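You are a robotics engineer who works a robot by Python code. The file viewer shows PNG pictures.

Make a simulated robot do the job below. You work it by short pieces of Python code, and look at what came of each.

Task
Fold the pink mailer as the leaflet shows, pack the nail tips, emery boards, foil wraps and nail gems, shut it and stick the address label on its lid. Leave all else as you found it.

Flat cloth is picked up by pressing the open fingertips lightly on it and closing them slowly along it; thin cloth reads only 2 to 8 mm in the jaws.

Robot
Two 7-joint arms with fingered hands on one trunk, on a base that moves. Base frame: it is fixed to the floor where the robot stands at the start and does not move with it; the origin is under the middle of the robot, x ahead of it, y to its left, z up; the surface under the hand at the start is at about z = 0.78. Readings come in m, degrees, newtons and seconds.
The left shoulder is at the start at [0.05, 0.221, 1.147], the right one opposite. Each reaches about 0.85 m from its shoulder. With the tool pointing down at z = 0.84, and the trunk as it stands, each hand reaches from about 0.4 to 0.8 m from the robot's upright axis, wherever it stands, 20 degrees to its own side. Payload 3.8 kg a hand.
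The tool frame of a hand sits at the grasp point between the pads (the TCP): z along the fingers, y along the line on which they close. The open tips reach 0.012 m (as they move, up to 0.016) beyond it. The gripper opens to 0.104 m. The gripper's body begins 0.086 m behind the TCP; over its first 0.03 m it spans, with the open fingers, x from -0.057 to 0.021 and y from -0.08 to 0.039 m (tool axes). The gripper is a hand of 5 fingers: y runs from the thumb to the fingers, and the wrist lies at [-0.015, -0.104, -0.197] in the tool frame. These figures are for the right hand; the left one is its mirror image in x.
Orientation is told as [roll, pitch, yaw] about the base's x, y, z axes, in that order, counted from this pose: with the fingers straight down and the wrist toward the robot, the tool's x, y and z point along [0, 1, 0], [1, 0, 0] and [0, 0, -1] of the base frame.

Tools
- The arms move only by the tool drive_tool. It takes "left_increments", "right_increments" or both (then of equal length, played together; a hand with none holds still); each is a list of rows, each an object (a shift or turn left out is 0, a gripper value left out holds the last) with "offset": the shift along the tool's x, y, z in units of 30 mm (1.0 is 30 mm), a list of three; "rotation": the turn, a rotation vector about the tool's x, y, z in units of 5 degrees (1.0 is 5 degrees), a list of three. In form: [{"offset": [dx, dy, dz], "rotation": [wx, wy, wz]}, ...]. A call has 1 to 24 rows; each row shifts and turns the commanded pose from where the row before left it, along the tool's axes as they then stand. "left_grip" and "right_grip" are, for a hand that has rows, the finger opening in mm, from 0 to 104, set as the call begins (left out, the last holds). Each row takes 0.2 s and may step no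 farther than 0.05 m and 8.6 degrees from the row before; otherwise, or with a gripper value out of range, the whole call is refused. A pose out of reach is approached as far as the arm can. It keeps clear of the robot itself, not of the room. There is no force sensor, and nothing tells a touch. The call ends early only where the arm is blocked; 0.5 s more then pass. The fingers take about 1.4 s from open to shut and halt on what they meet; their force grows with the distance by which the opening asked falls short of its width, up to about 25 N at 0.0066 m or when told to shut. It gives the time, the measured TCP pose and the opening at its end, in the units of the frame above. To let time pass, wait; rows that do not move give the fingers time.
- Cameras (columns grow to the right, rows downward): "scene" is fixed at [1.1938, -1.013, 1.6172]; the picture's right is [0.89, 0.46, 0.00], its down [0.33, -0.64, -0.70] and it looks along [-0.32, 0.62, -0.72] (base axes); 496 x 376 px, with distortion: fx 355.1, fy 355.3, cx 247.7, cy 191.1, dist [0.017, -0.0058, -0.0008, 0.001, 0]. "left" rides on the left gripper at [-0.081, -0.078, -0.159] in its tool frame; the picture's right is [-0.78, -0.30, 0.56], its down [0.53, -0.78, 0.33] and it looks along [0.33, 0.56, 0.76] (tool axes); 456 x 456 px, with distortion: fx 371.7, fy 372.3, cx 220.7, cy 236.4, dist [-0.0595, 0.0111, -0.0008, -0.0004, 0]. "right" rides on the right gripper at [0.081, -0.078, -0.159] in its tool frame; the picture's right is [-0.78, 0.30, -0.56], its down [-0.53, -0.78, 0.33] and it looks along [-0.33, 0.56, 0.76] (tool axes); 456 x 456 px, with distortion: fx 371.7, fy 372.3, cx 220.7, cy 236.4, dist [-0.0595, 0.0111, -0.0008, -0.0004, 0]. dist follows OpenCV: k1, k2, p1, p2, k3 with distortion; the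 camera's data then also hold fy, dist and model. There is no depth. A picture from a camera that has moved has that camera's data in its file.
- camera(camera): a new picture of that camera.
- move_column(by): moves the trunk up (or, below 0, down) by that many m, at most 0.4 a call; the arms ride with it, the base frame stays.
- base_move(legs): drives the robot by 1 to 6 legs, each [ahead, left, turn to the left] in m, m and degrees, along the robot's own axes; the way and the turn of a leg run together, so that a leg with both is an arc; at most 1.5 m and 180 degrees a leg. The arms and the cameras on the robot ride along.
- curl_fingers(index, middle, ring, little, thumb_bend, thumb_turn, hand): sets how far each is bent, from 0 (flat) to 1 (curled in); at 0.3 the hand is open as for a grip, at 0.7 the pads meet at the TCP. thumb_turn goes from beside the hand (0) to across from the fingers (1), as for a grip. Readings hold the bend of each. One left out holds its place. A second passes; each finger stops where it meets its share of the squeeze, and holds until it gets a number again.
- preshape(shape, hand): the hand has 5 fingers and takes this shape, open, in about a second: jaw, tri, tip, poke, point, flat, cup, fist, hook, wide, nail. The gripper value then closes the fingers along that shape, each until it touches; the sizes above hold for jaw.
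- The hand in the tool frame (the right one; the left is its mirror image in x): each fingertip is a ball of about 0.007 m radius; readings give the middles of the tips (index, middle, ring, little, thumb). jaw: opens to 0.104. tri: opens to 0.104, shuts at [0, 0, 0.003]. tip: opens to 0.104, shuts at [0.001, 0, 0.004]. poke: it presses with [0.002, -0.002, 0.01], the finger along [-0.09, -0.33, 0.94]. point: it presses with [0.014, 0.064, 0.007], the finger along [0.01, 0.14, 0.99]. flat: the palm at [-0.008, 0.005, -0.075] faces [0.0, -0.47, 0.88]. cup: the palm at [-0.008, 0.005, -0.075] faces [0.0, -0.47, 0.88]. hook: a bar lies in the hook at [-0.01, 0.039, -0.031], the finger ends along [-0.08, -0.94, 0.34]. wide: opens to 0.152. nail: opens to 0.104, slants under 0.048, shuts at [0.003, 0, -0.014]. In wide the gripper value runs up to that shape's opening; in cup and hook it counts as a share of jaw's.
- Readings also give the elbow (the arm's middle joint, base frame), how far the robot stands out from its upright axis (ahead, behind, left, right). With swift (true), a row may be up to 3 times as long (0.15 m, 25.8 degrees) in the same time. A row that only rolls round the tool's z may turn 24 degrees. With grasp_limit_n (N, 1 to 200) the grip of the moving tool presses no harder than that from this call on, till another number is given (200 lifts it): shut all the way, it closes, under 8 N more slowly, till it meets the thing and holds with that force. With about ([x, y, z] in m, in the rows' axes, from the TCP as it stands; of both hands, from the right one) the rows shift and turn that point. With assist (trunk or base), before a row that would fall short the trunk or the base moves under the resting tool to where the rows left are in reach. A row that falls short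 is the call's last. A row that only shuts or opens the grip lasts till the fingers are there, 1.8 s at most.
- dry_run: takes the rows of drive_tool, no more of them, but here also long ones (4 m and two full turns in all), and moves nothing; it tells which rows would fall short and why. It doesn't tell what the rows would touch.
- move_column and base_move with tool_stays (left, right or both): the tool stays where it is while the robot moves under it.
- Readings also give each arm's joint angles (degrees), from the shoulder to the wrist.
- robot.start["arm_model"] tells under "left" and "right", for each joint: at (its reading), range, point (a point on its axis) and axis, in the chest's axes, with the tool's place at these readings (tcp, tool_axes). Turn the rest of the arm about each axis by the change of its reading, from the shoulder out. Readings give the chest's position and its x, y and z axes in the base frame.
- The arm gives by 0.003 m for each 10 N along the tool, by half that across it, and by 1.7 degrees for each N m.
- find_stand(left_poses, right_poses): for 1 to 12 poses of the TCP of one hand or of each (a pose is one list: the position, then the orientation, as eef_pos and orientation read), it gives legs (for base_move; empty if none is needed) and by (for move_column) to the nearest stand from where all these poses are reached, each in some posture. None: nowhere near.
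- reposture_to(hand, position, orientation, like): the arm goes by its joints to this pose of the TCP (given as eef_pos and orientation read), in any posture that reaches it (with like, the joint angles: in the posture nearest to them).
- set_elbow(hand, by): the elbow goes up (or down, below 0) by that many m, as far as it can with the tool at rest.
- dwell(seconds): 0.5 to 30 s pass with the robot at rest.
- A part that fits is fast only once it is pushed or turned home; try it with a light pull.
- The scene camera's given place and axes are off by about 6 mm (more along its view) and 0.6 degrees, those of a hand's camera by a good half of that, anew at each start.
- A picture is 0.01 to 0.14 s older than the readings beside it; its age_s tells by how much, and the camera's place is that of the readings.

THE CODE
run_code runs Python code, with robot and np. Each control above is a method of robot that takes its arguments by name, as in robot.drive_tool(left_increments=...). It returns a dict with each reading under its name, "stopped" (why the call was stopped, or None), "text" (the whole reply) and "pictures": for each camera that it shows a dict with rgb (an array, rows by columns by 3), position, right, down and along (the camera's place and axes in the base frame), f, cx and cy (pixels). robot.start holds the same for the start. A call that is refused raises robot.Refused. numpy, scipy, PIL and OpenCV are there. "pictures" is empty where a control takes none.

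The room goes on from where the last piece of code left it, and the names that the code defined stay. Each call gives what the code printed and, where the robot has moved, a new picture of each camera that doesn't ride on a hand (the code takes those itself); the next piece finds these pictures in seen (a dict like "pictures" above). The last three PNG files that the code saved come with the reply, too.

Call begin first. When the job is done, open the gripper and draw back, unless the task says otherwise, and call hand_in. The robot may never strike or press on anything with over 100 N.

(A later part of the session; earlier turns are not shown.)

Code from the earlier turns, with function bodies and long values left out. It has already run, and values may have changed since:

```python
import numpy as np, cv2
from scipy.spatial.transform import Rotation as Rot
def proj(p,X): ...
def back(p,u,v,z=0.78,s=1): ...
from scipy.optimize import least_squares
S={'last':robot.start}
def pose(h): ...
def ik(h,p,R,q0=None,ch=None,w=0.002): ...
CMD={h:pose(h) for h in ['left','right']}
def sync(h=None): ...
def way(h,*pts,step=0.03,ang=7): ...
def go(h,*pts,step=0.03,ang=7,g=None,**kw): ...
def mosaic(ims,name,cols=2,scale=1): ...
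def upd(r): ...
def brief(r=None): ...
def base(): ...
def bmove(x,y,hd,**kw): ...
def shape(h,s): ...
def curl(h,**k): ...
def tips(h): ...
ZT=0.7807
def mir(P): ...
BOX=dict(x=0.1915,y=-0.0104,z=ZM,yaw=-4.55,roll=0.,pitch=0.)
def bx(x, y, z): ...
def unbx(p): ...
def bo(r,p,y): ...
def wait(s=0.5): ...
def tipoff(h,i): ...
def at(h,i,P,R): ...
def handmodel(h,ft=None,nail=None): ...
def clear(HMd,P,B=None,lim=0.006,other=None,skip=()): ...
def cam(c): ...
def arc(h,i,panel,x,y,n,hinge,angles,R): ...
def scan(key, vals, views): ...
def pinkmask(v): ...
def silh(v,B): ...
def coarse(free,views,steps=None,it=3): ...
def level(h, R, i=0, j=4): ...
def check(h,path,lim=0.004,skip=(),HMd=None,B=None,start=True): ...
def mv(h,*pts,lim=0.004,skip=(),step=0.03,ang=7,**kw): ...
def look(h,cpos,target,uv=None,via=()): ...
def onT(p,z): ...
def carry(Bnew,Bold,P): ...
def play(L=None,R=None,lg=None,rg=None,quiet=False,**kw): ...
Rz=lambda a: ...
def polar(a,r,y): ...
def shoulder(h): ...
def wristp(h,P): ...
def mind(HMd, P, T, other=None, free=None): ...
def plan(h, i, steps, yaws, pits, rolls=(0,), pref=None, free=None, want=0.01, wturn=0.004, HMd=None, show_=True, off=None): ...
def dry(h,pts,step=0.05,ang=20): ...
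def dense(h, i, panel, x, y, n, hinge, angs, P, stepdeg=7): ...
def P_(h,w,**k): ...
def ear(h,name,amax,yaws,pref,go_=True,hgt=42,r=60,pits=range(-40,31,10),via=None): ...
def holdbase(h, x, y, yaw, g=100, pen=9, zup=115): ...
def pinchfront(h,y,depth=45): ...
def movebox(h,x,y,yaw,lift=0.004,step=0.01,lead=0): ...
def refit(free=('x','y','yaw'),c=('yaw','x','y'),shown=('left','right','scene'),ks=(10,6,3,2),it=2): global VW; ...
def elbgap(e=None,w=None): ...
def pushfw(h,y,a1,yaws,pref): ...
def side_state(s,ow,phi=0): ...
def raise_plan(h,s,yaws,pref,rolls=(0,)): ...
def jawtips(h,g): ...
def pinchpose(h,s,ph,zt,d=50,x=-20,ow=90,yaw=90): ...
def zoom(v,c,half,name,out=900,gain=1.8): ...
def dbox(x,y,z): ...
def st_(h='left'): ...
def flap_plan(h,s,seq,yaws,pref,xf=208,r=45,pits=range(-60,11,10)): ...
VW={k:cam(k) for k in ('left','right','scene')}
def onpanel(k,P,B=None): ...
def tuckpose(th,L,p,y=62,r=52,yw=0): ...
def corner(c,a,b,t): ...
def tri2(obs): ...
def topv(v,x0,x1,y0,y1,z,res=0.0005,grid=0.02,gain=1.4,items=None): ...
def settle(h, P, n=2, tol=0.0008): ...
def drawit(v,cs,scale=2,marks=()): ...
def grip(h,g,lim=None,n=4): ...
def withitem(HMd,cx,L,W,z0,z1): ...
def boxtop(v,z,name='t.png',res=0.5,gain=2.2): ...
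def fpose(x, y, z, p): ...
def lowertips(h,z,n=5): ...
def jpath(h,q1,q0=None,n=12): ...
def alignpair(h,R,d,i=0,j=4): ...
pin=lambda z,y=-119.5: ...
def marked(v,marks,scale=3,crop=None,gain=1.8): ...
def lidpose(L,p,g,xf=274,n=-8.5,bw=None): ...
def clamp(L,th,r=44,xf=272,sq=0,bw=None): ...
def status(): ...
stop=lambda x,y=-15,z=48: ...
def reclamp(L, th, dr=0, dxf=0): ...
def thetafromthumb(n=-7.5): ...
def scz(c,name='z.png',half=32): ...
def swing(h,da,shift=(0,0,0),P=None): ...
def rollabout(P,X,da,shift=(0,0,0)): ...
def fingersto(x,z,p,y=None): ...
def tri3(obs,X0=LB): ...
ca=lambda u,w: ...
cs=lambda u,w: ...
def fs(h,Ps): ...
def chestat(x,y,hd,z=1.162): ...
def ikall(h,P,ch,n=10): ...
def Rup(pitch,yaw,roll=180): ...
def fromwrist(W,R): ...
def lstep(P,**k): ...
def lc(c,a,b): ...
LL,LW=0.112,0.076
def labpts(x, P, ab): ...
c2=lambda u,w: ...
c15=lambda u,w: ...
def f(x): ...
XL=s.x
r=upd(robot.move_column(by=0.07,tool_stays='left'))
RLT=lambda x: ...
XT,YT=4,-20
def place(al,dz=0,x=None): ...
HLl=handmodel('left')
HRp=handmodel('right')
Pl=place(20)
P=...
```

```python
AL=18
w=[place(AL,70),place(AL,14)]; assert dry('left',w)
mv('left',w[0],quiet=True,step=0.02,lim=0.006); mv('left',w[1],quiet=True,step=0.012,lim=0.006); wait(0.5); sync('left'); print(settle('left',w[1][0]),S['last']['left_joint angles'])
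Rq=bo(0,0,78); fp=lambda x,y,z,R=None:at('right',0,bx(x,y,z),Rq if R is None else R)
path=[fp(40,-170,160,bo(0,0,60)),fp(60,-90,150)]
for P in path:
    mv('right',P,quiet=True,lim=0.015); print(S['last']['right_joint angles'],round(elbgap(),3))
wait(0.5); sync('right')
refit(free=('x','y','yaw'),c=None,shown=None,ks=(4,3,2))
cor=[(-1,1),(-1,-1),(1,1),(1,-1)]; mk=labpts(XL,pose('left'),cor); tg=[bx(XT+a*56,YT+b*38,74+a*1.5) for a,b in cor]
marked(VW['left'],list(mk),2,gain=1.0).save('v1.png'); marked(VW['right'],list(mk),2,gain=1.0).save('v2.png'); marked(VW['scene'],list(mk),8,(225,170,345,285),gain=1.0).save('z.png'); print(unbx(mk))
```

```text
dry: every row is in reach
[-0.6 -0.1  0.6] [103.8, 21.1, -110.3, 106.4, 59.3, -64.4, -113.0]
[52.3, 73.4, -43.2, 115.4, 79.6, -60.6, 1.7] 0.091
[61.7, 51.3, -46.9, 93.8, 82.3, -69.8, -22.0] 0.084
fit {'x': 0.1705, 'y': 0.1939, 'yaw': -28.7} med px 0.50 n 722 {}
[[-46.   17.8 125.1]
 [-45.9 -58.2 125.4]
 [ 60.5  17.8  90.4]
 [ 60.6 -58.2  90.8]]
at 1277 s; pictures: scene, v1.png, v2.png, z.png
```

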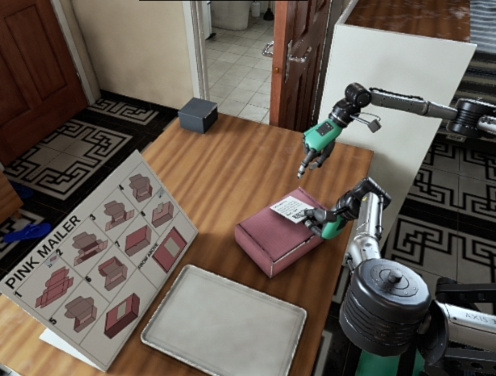

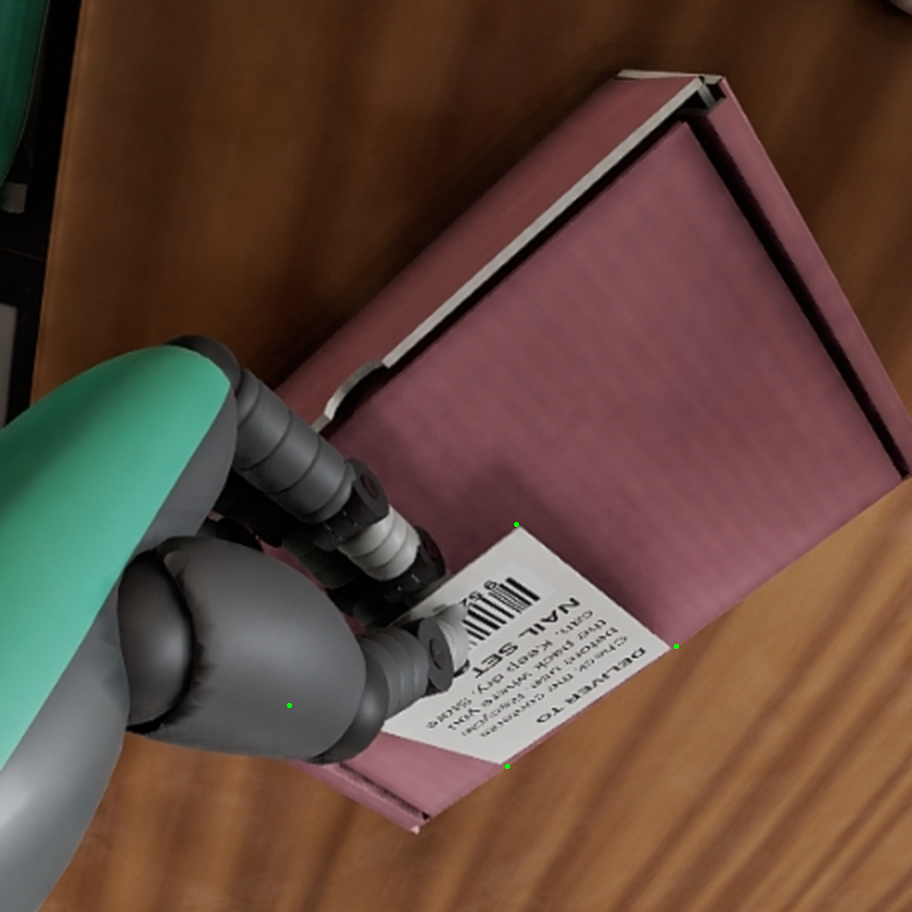

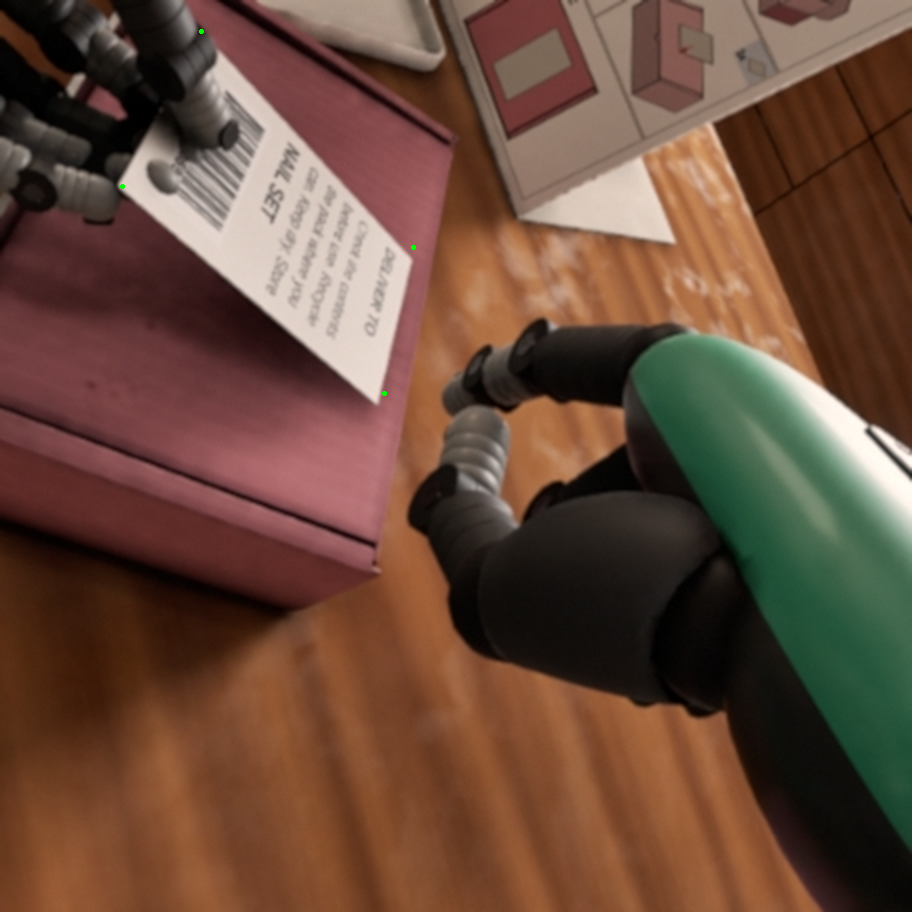

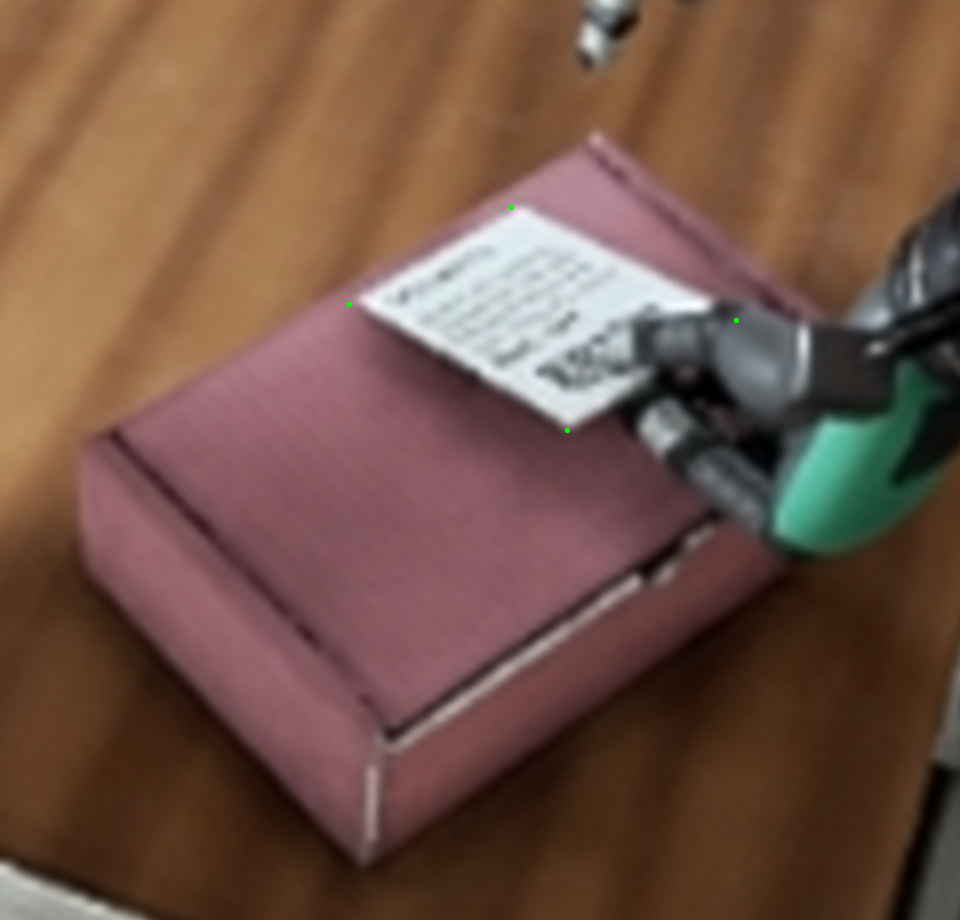

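```python
def fitlab(ob,x0):
    Pn=pose('left')
    f=lambda x:np.concatenate([(proj(o[0],labpts(x,Pn,[o[1]]))[0]-o[2])*o[3] for o in ob])
    s=least_squares(f,x0,x_scale=[.001]*3+[.01]*3); print(np.round(s.x[:3]*1000,1),np.round(np.degrees(s.x[3:]),1),np.round(s.fun,1)); print(unbx(labpts(s.x,Pn,cor))); return s.x
c8=lambda u,w:np.array([225,170])+(np.array([u,w])+0.5)/8-0.5
L_,R_,S_=VW['left'],VW['right'],VW['scene']
XL=fitlab([(L_,(-1,1),c2(520,526),1),(L_,(1,1),c2(671,647),1),(L_,(1,-1),c2(503,765),1),(R_,(1,1),c2(413,260),0.8),(R_,(1,-1),c2(377,405),0.8),(R_,(-1,-1),c2(119,184),0.8),(S_,(1,1),c8(358,301),1),(S_,(1,-1),c8(520,203),1),(S_,(-1,1),c8(570,428),1)],XL)
# the lid's own corners, as a check of the box frame
print('lid rear-left',unbx(back(L_,903,476,ZT+0.076,2)),unbx(back(R_,452,146,ZT+0.076,2)),'rear-right',unbx(back(L_,426,816,ZT+0.076,2)),unbx(back(R_,376,542,ZT+0.076,2)),'front-left',unbx(back(L_,683,121,ZT+0.071,2)))
```

```text
[ 4.8 -6.6 47.2] [ 5.4  2.8 -8.2] [ 0.3 -0.2 -0.9  0.5 -1.7  0.1 -0.3 -1.4  0.7 -1.5  1.   1.2 -0.6  0.3 -0.3  0.7 -1.   0.1]
[[-44.2  18.1 124. ]
 [-46.1 -57.9 124.8]
 [ 61.9  15.   88. ]
 [ 59.9 -60.9  88.8]]
lid rear-left [ 75.2 113.5  76. ] [ 76.6 112.1  76. ] rear-right [  74.6 -108.2   76. ] [  75.7 -109.1   76. ] front-left [-72.8 111.9  71. ]
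at 1277 s; pictures: none, as the robot has not moved
```

```python
XT,YT=2,-18.5
w=place(AL,5); print(check('left',[w],lim=0.006))
offp=CMD['left'][0]-pose('left')[0]
go('left',(place(AL,12)[0]+offp,w[1]),step=0.004,ang=1,quiet=True)
go('left',(w[0]+offp,w[1]),step=0.002,quiet=True); print(settle('left',w[0],tol=0.001))
VW={k:cam(k) for k in ('left','right','scene')}
mk=labpts(XL,pose('left'),cor); print(unbx(mk))
mosaic([marked(VW['left'],list(mk),3,(200,230,420,430),gain=1.1),marked(VW['right'],list(mk),3,(40,20,260,290),gain=1.1)],'v1.png')
```

```text
{}
[-0.8 -2.3 -0.2]
[[-48.1  17.1 114.8]
 [-48.  -58.9 114.9]
 [ 58.5  17.2  80.6]
 [ 58.6 -58.8  80.6]]
at 1280 s; pictures: scene, v1.png
```

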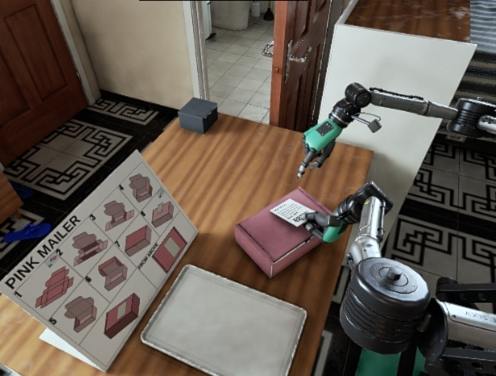

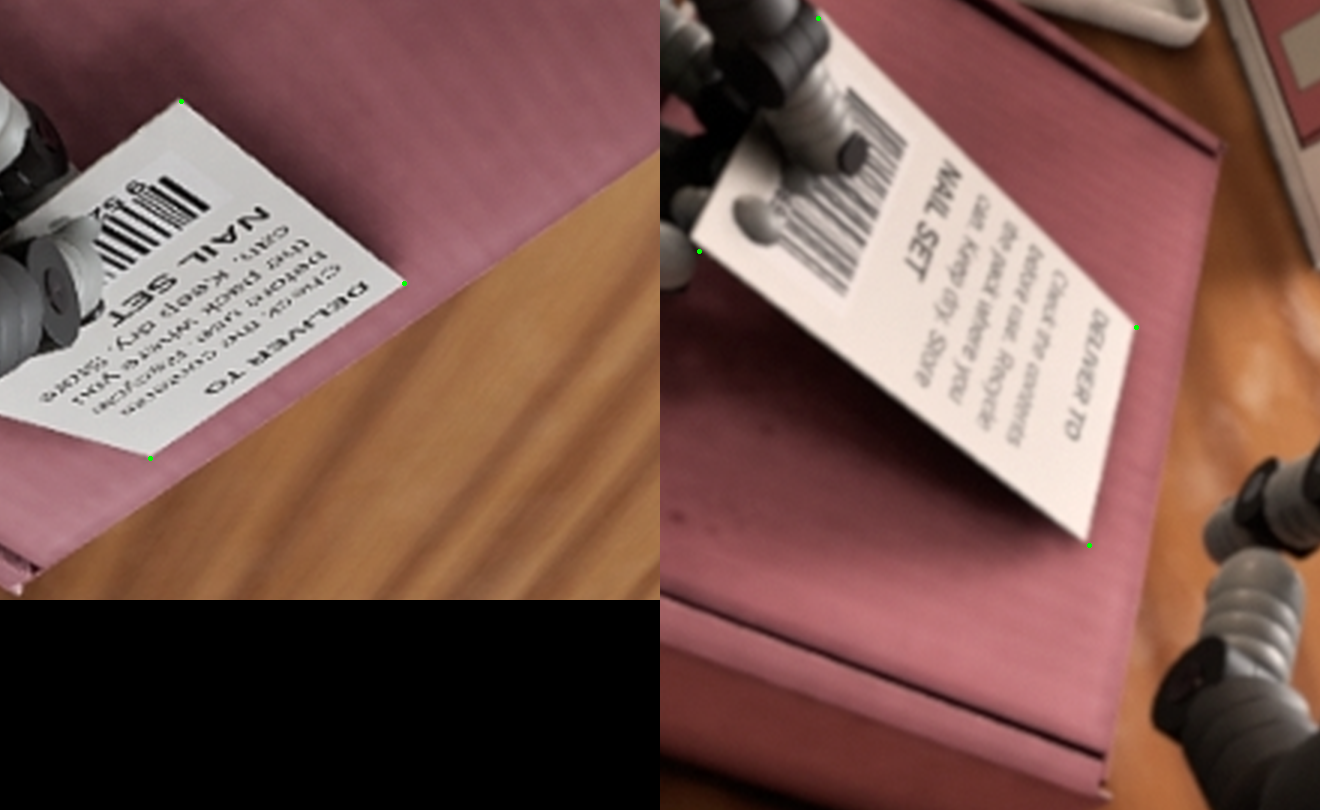

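```python
go('left',CMD['left'][0]+dbox(0,2,-3),step=0.002,quiet=True); print(unbx(labpts(XL,pose('left'),cor))[2:].tolist())
go('left',CMD['left'][0]+dbox(0,0,-3),step=0.0015,quiet=True); print(unbx(labpts(XL,pose('left'),cor))[2:].tolist(), clear(HLl,pose('left'),lim=0.01))
mv('right',fp(48,-19,125),fp(48,-19,100),step=0.015,quiet=True,lim=0.01); wait(0.5); sync('right'); print(settle('right',fp(48,-19,97)[0]),unbx(tips('right')[0]))
VW={k:cam(k) for k in ('left','right','scene')}
mk=labpts(XL,pose('left'),cor)
mosaic([marked(VW['left'],list(mk),3,(200,210,420,430),gain=1.1),marked(VW['right'],list(mk),2,(0,0,350,350),gain=1.1)],'v1.png')
```

```text
[[57.2, 20.6, 79.9], [57.2, -55.4, 79.9]]
[[56.5, 21.3, 77.0], [56.6, -54.7, 77.0]] {'m2-fw': 9.0, 'm1-fw': 9.1}
[ 0.6 -1.1 -1.7] [ 49.  -19.7  95.2]
at 1285 s; pictures: scene, v1.png
```

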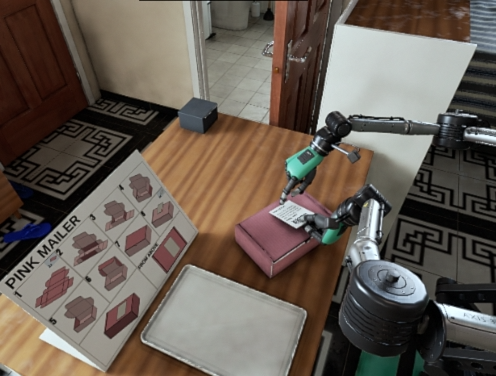

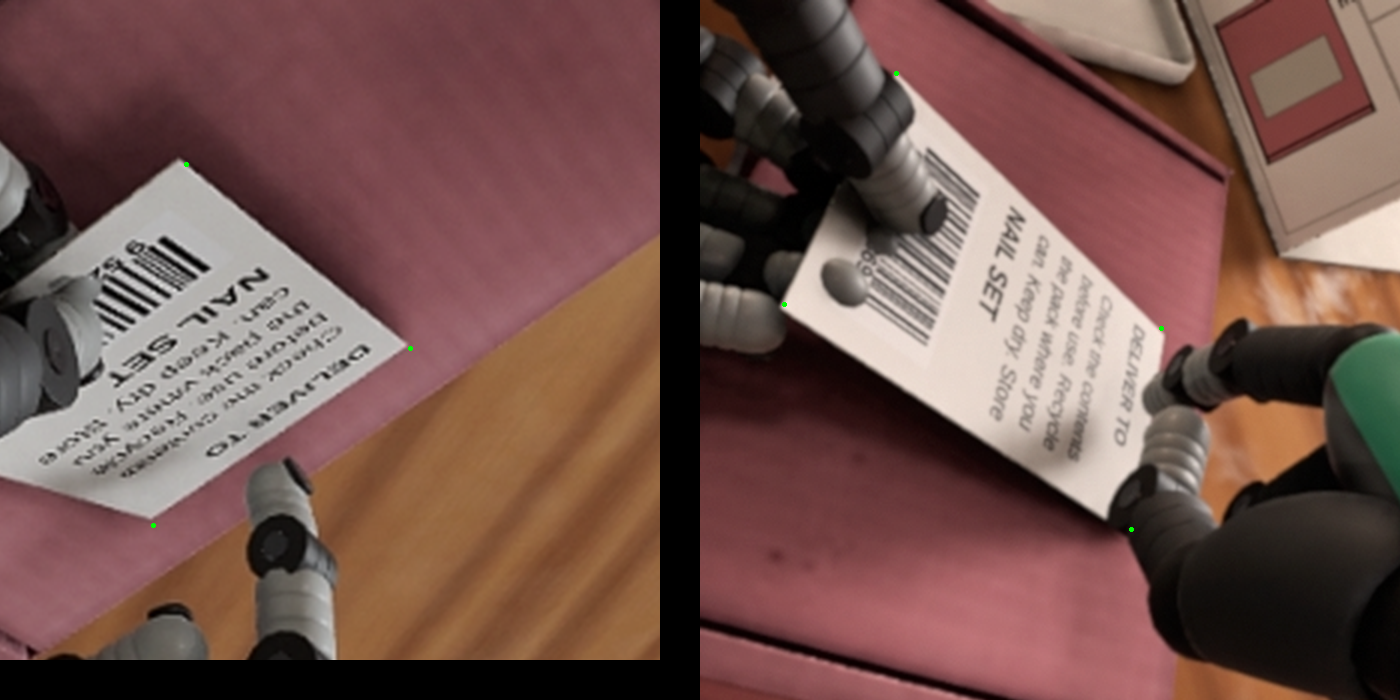

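```python
go('left',CMD['left'][0]+dbox(0.5,-1,-1.5),step=0.0015,quiet=True); print(unbx(labpts(XL,pose('left'),cor))[2:].tolist())
go('right',CMD['right'][0]+dbox(-1.5,1,-10),step=0.003,quiet=True); print(unbx(tips('right')[0]))
go('right',CMD['right'][0]+dbox(0,0,-4),step=0.002); print(unbx(tips('right')[0]))
print(S['last']['left_bend'])
r=curl('left',thumb_bend=0.45); print(r['left_bend'],np.round(np.array(r['left_fingertips'])*1000,1).tolist())
VW={k:cam(k) for k in ('left','right','scene')}
mk=labpts(XL,pose('left'),cor)
mosaic([marked(VW['left'],list(mk),3,(200,210,420,430),gain=1.1),marked(VW['right'],list(mk),2,(0,0,350,350),gain=1.1)],'v1.png')
```

```text
[[57.9, 19.0, 74.4], [57.9, -57.0, 74.4]]
[ 46.3 -17.   84.7]
right at [0.173  0.098  0.8645] err mm [1.1 1.2 3.1] deg 0.7 open 0.0
[ 48.1 -17.   84.5]
[0.7, 0.71, 0.72, 0.72, 0.7, 1.0]
[0.71, 0.71, 0.72, 0.72, 0.56, 1.0] [[-3.8, 0.4, 3.2], [11.2, 1.9, 2.9], [27.3, -1.5, -0.8], [42.7, 2.8, -12.2], [4.4, -40.6, 2.7]]
at 1289 s; pictures: scene, v1.png
```

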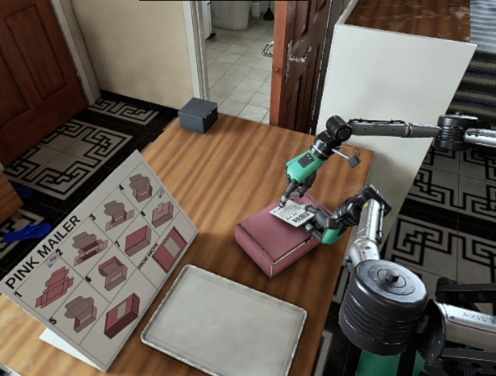

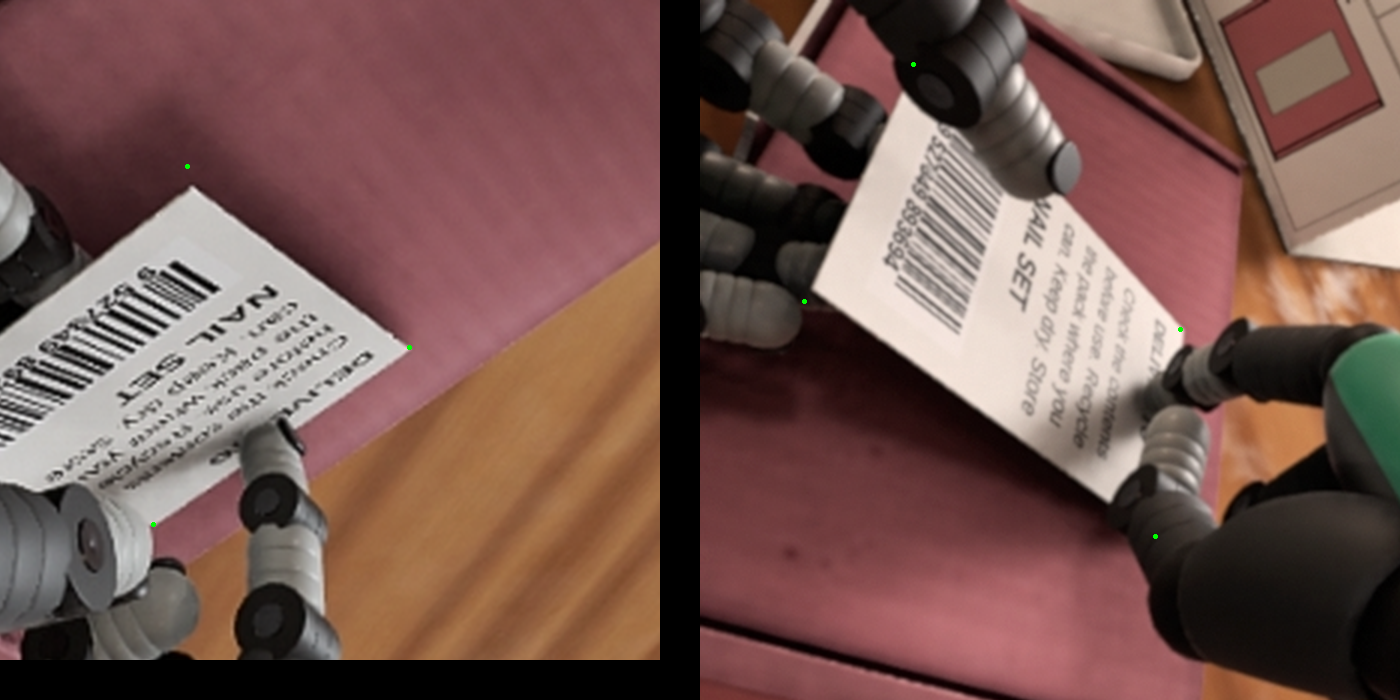

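```python
go('right',CMD['right'][0]+dbox(0,0,-3),step=0.0015); print(unbx(tips('right')[0]),unbx(tips('left'))[:3].tolist())
P0c=CMD['left']; Pm=pose('left'); HLn=handmodel('left')
sh=[(-6,0,-5),(-13,0,-11),(-20,0,-16),(-27,0,-19),(-40,0,-18)]
for d in sh: print(d,clear(HLn,(Pm[0]+dbox(*d),Pm[1]),lim=0.006))
```

```text
right at [0.173  0.0975 0.8638] err mm [1.1 0.7 5.4] deg 1.4 open 0.0
[ 47.2 -19.   84.4] [[-40.1, -11.4, 103.2], [-41.0, -26.1, 99.7], [-43.1, -42.7, 101.8]]
(-6, 0, -5) {'m2-fw': 1.2, 'r2-fw': 5.7}
(-13, 0, -11) {'r3-fw': 2.7, 'r2-fw': 0.3, 'l2-fw': 2.6, 'l3-fw': 3.3, 'i2-fw': 5.4, 'm2-fw': -4.0, 'm3-fw': 1.0, 'm2-lid': 1.0, 'm3-lid': 2.0, 'r2-lid': 5.2, 'm2-tuck': 1.0, 'm3-tuck': 2.0, 'r2-tuck': 5.2}
(-20, 0, -16) {'r3-fw': -2.9, 'r2-fw': -3.9, 'l2-fw': 5.6, 'l3-fw': 0.5, 'i2-fw': 0.5, 'm2-fw': -8.2, 'i3-fw': 1.5, 'm3-fw': -7.2, 'm2-lid': 0.1, 'm3-lid': 0.7, 'r3-lid': 3.9, 'r2-lid': 4.3, 'm2-tuck': 0.1, 'm3-tuck': 0.7, 'r3-tuck': 3.9, 'r2-tuck': 4.3}
(-27, 0, -19) {'r3-fw': -3.3, 'r2-fw': -0.0, 'l3-fw': -0.1, 'i2-fw': 0.4, 'm2-fw': -2.6, 'i3-fw': -0.4, 'm3-fw': -6.4, 'm2-lid': 5.6, 'i3-lid': 4.8, 'm3-lid': 1.0, 'r3-lid': 3.6, 'm2-tuck': 5.6, 'i3-tuck': 4.9, 'm3-tuck': 1.0, 'r3-tuck': 3.6}
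(-40, 0, -18) {'i3-fw': 2.3, 'm3-fw': -0.4, 'r3-fw': 2.5}
at 1290 s; pictures: scene
```

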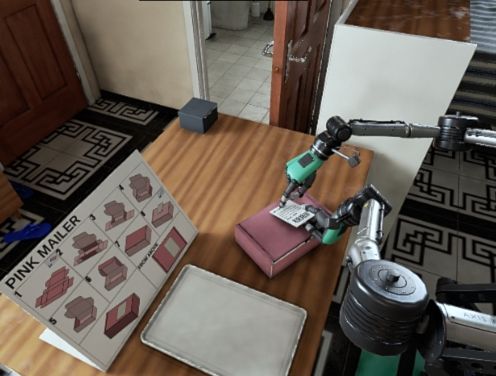

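```python
Fm=tips('left')[:2].mean(0); othR=(handmodel('right'),pose('right'))
seqw=[(6,(-3,0,-2)),(12,(-7,0,-5)),(18,(-13,0,-9)),(22,(-20,0,-12)),(24,(-27,0,-13)),(24,(-40,0,-10)),(24,(-55,0,0))]
for a,d in seqw:
    P=rollabout(Pm,Fm,a,d); print(a,d,clear(HLn,P,lim=0.008,other=othR),unbx(P[0]+P[1]@tipoff('left',4)))
w=[rollabout(P0c,Fm,a,d) for a,d in seqw]; dry('left',w)
```

```text
6 (-3, 0, -2) {'m2-fw': 7.5} [-23.6 -25.3 135.5]
12 (-7, 0, -5) {'m2-fw': 7.6} [-23.9 -25.3 130.2]
18 (-13, 0, -9) {'m2-fw': 5.0, 'm3-fw': 6.0} [-26.5 -25.3 123.6]
22 (-20, 0, -12) {'m2-fw': 2.6, 'm3-fw': 3.6, 'r2-fw': 7.1} [-31.4 -25.3 118.6]
24 (-27, 0, -13) {'m2-fw': 5.2, 'm3-fw': 3.3, 'r3-fw': 7.0, 'm3-lid': 7.7, 'm3-tuck': 7.7} [-37.4 -25.3 116.6]
24 (-40, 0, -10) {'m3-fw': 7.4} [-50.4 -25.3 119.6]
24 (-55, 0, 0) {} [-65.4 -25.3 129.6]
dry: every row is in reach
at 1290 s; pictures: scene
```

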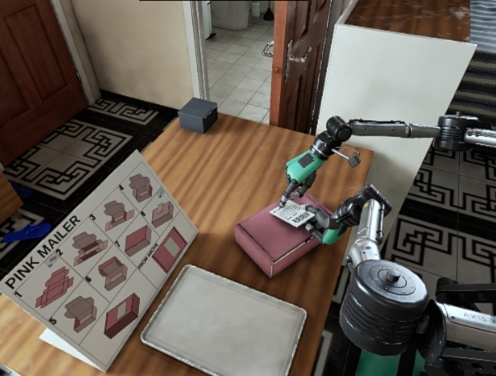

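```python
go('left',*w[:3],step=0.003,ang=2,quiet=True); va_=cam('right')
go('left',*w[3:],step=0.003,ang=2); wait(0.5)
VW={k:cam(k) for k in ('left','right','scene')}
tg=[bx(XT+a*56,YT+b*38,74+a*1.7) for a,b in cor]
mosaic([marked(va_,[],2,(0,0,350,350),gain=1.1),marked(VW['right'],tg,2,(0,0,350,350),gain=1.1)],'v1.png'); marked(VW['left'],tg,2,gain=1.1).save('v2.png'); print(unbx(tips('right')[0]))
```

```text
left at [0.0787 0.2264 0.8861] err mm [-0.7  1.7  0.6] deg 0.2 open 0.0274
[ 48.1 -21.1  79.3]
at 1297 s; pictures: scene, v1.png, v2.png
```

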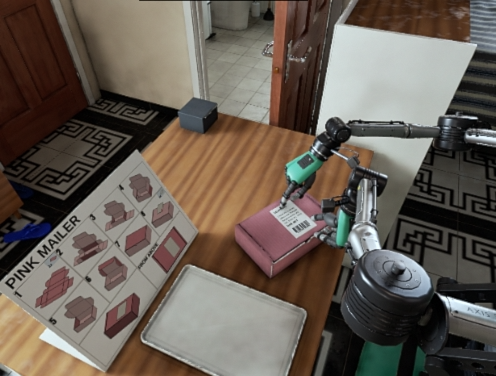

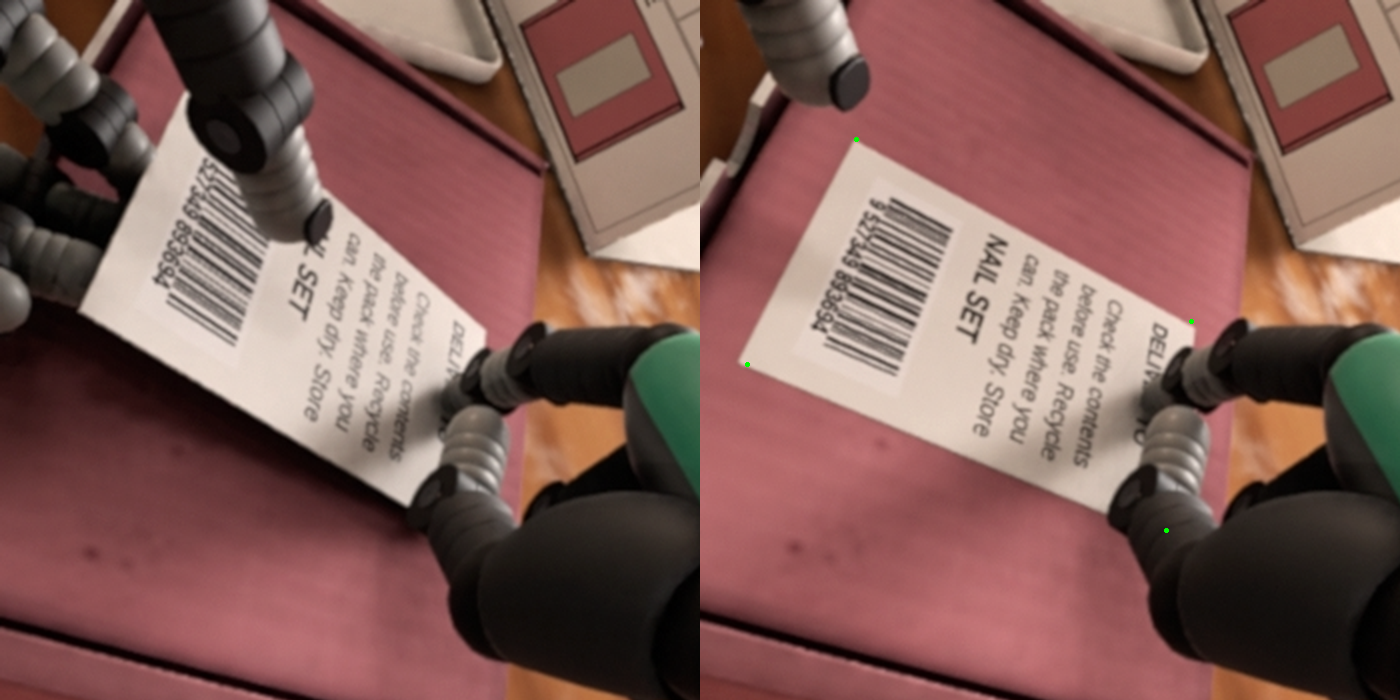

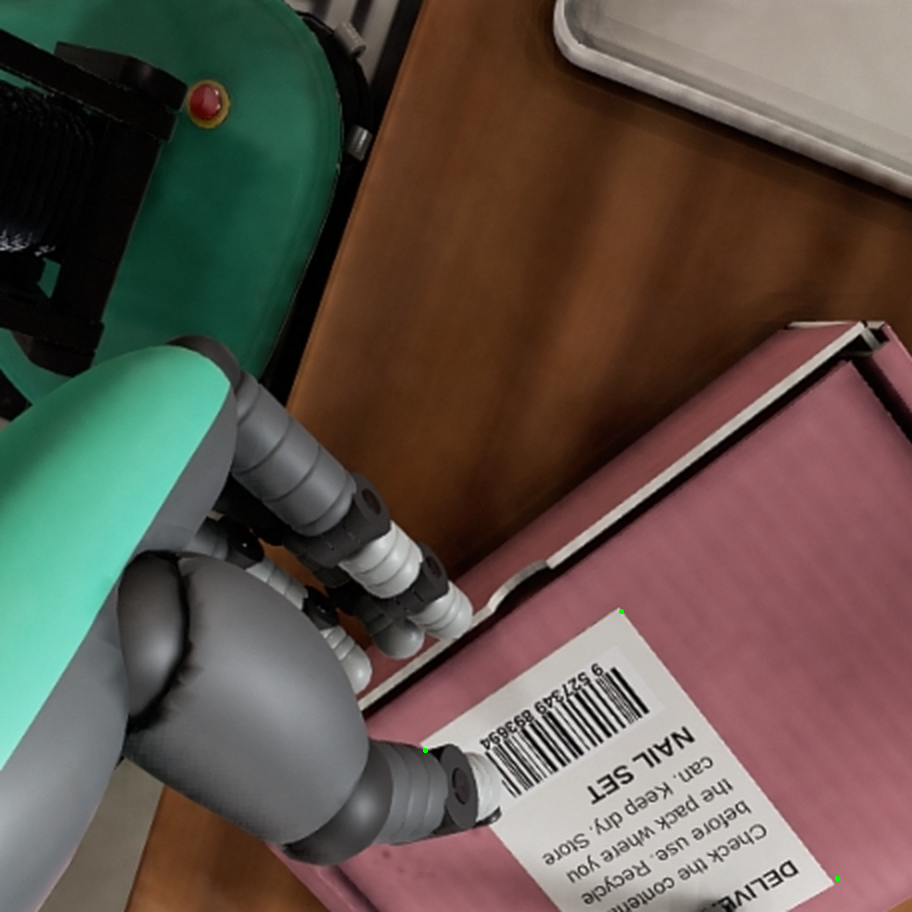

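```python
go('left',CMD['left'][0]+dbox(-25,40,70),step=0.015,quiet=True)
go('right',CMD['right'][0]+dbox(0,0,-4),step=0.0015); print(unbx(tips('right')[0])); wait(1.5)
go('right',CMD['right'][0]+dbox(0,0,20),step=0.005,quiet=True); wait(0.5); sync('right')
def dab(x,y,pen=4.5):
    zs=74+x*0.03+6.0
    mv('right',fp(x,y,zs+14),step=0.02,quiet=True,lim=0.004); settle('right',fp(x,y,zs+12)[0],n=1,tol=0.0015)
    e0=(pose('right')[0]-CMD['right'][0])[2]
    go('right',CMD['right'][0]-[0,0,tips('right')[0][2]-(ZT+zs/1000)+pen/1000],step=0.003,quiet=True); wait(1.0)
    print((x,y),'tip',unbx(tips('right')[0]),'give mm',round(((pose('right')[0]-CMD['right'][0])[2]-e0)*1000,1))
    go('right',CMD['right'][0]+[0,0,0.020],step=0.006,quiet=True)
dab(2,-18.5)
VW={k:cam(k) for k in ('left','right','scene')}; marked(VW['left'],tg,2,gain=1.1).save('v2.png')
```

```text
right at [0.1716 0.0967 0.8585] err mm [-0.2 -0.1  4.1] deg 1.3 open 0.0
[ 47.  -18.5  80.1]
(2, -18.5) tip [  1.5 -18.5  81.1] give mm 3.9
at 1308 s; pictures: scene, v2.png
```

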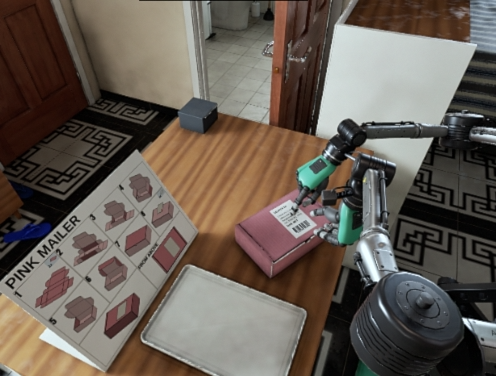

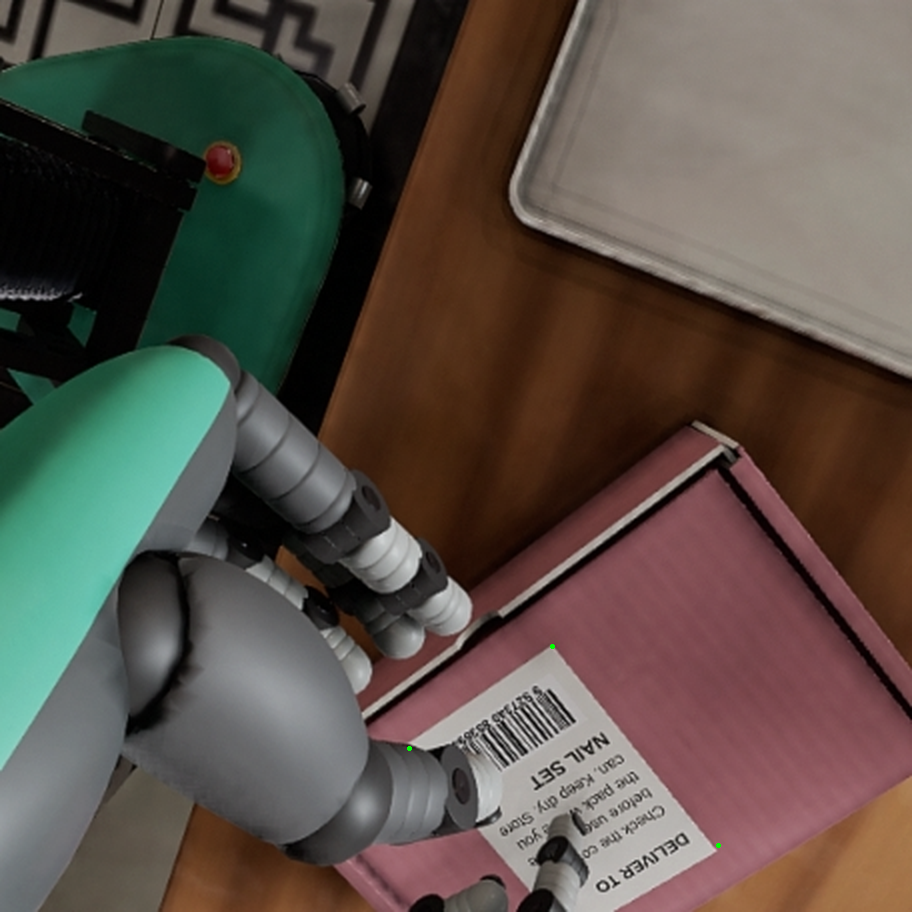

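```python
mv('left',CMD['left'][0]+dbox(-20,110,40),step=0.02,quiet=True)
for x,y in ((2,8),(-43,8),(-43,-18.5),(-43,-45),(2,-45),(46,-45),(46,8),(24,-18.5),(-20,-18.5)): dab(x,y,pen=6)
print(elbgap())
VW={k:cam(k) for k in ('left','right','scene')}; marked(VW['right'],tg,2,gain=1.1).save('v2.png')
```

```text
(2, 8) tip [ 2.4  3.9 79.9] give mm 4.7
(-43, 8) tip [-42.5   9.7  78. ] give mm 3.8
(-43, -18.5) tip [-42.5 -16.2  74.8] give mm 2.3
(-43, -45) tip [-42.8 -45.2  76.7] give mm 2.7
(2, -45) tip [  4.3 -45.2  79.8] give mm 3.6
(46, -45) tip [ 44.8 -44.6  79.5] give mm 3.4
(46, 8) tip [46.5  9.  80. ] give mm 3.6
(24, -18.5) tip [ 23.7 -17.8  80. ] give mm 4.7
(-20, -18.5) tip [-18.  -16.6  78.4] give mm 3.1
0.10110028634881293
at 1359 s; pictures: scene, v2.png
```

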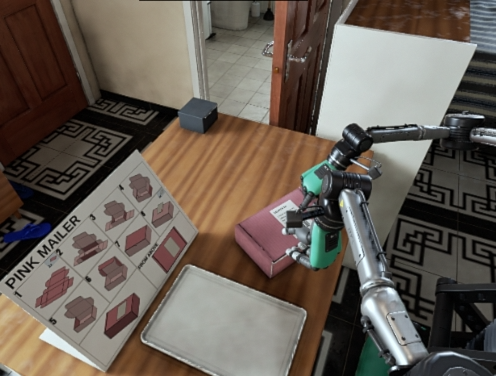

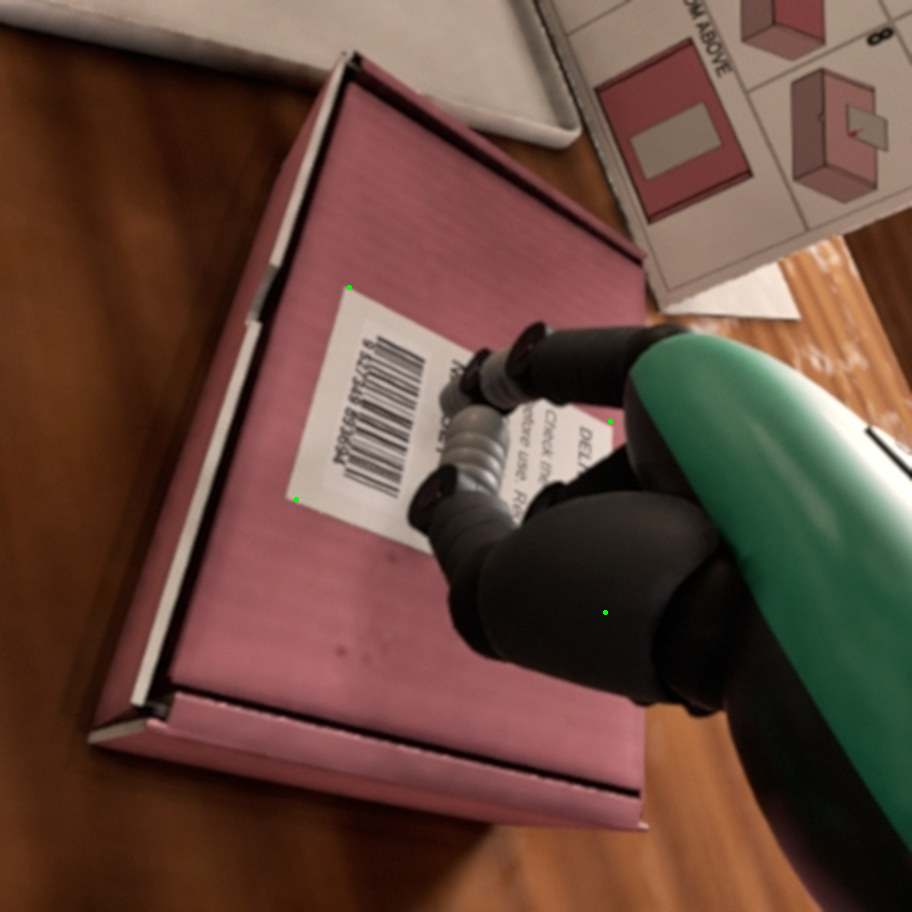

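```python
for x,y in ((36,-18.5),(2,-18.5),(-32,-18.5)): dab(x,y,pen=8.5)
mv('right',fp(30,-18.5,115),quiet=True)
grip('left',0,10,5); HLc=handmodel('left')
Rs=Rup(-58,BOX['yaw']); st_=lambda x,y=-14,z=48:(bx(x,y,z),Rs)
for x in (-92,-89,-87): print(x,clear(HLc,st_(x),lim=0.008,other=(handmodel('right'),fp(15,-18.5,81))))
path=[st_(-120,40,120),st_(-105,-14,70),st_(-98)]
print(check('left',way('left',*path),lim=0.006)); dry('left',path)
```

```text
(36, -18.5) tip [ 33.2 -16.9  80.2] give mm 5.4
(2, -18.5) tip [  2.7 -17.9  77.9] give mm 5.2
(-32, -18.5) tip [-33.8 -17.3  75.5] give mm 4.2
open 0.0
-92 {'t2-fw': 6.1, 'i3-fw': 4.5, 'm3-fw': 5.8, 't3-fw': 1.4}
-89 {'t3-fw': -1.6, 'r3-fw': 6.0, 't2-fw': 3.1, 'i3-fw': 1.5, 'm3-fw': 2.8, 't3-tuck': 6.4}
-87 {'t3-fw': -3.6, 'r3-fw': 4.0, 't2-fw': 1.1, 'i3-fw': -0.5, 'm3-fw': 0.8, 'i3-tuck': 7.5, 't3-tuck': 4.4}
{}
dry: every row is in reach
at 1377 s; pictures: scene
```

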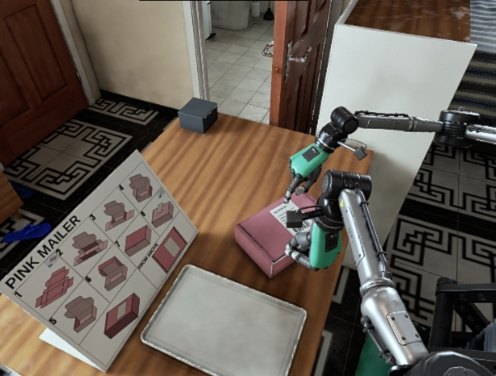

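```python
mv('left',*path,step=0.02,quiet=True); wait(0.5); sync('left'); print(settle('left',st_(-91)[0]))
mv('right',fp(25,-18.5,95),quiet=True,step=0.01); wait(0.5); sync('right')
vb0=cam('left'); vr0=cam('right'); vs0=cam('scene')
go('right',CMD['right'][0]-[0,0,tips('right')[0][2]-(ZT+0.0775)],step=0.003); print(unbx(tips('right')[0]))
go('right',CMD['right'][0]+dbox(-16,0,-0.6),step=0.002); print(unbx(tips('right')[0]))
go('right',CMD['right'][0]+dbox(0,0,22),step=0.005,quiet=True); wait(0.5)
vb1=cam('left'); mosaic([marked(vb0,tg,1.6,gain=1.1),marked(vb1,tg,1.6,gain=1.1)],'v1.png')
```

```text
[-0.7 -0.9  0.3]
right at [0.1554 0.1079 0.8609] err mm [ 1.1 -1.   2.1] deg 0.0 open 0.0
[ 27.2 -18.1  79.6]
right at [0.1418 0.1142 0.861 ] err mm [ 1.5 -2.4  2.8] deg 0.1 open 0.096
[ 12.6 -19.4  79.5]
at 1389 s; pictures: scene, v1.png
```

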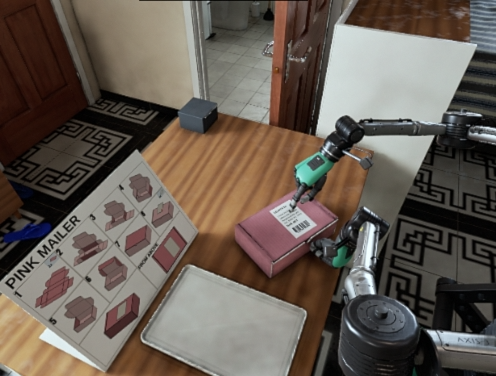

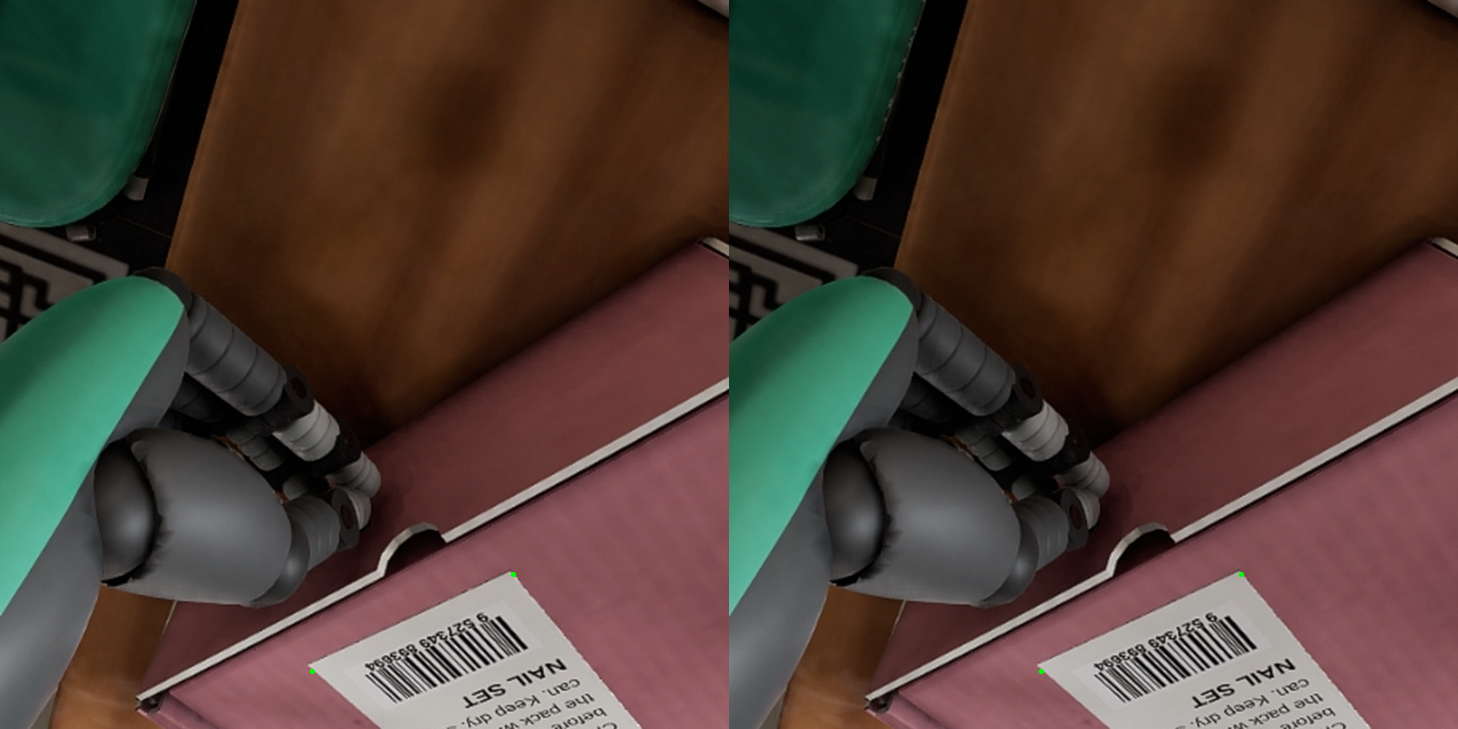

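```python
go('right',fp(40,-18.5,95),quiet=True,step=0.01); wait(0.5); sync('right')
go('right',CMD['right'][0]-[0,0,tips('right')[0][2]-(ZT+0.0755)],step=0.003); print(unbx(tips('right')[0]))
for i in range(3):
    go('right',CMD['right'][0]+dbox(-6,0,-0.2),step=0.002,quiet=True); print(unbx(tips('right')[0]),np.round(Rz(-BOX['yaw'])@(pose('right')[0]-CMD['right'][0])*1000,1))
vb2=cam('left')
go('right',CMD['right'][0]+dbox(2,0,25),step=0.005,quiet=True); wait(0.5)
vb3=cam('left'); mosaic([marked(x,tg,3,(170,290,400,456),gain=1.1) for x in (vb1,vb2,vb3)],'v1.png')
```

```text
right at [0.1657 0.1002 0.8596] err mm [-0.8 -1.6  3.3] deg 0.6 open 0.0
[ 40.6 -20.1  79.5]
[ 36.4 -19.1  80.3] [ 1.3 -1.5  2.5]
[ 29.3 -17.3  79.4] [1.5 1.5 2.7]
[ 23.3 -18.6  80.4] [1.5 0.2 3.9]
at 1398 s; pictures: scene, v1.png
```

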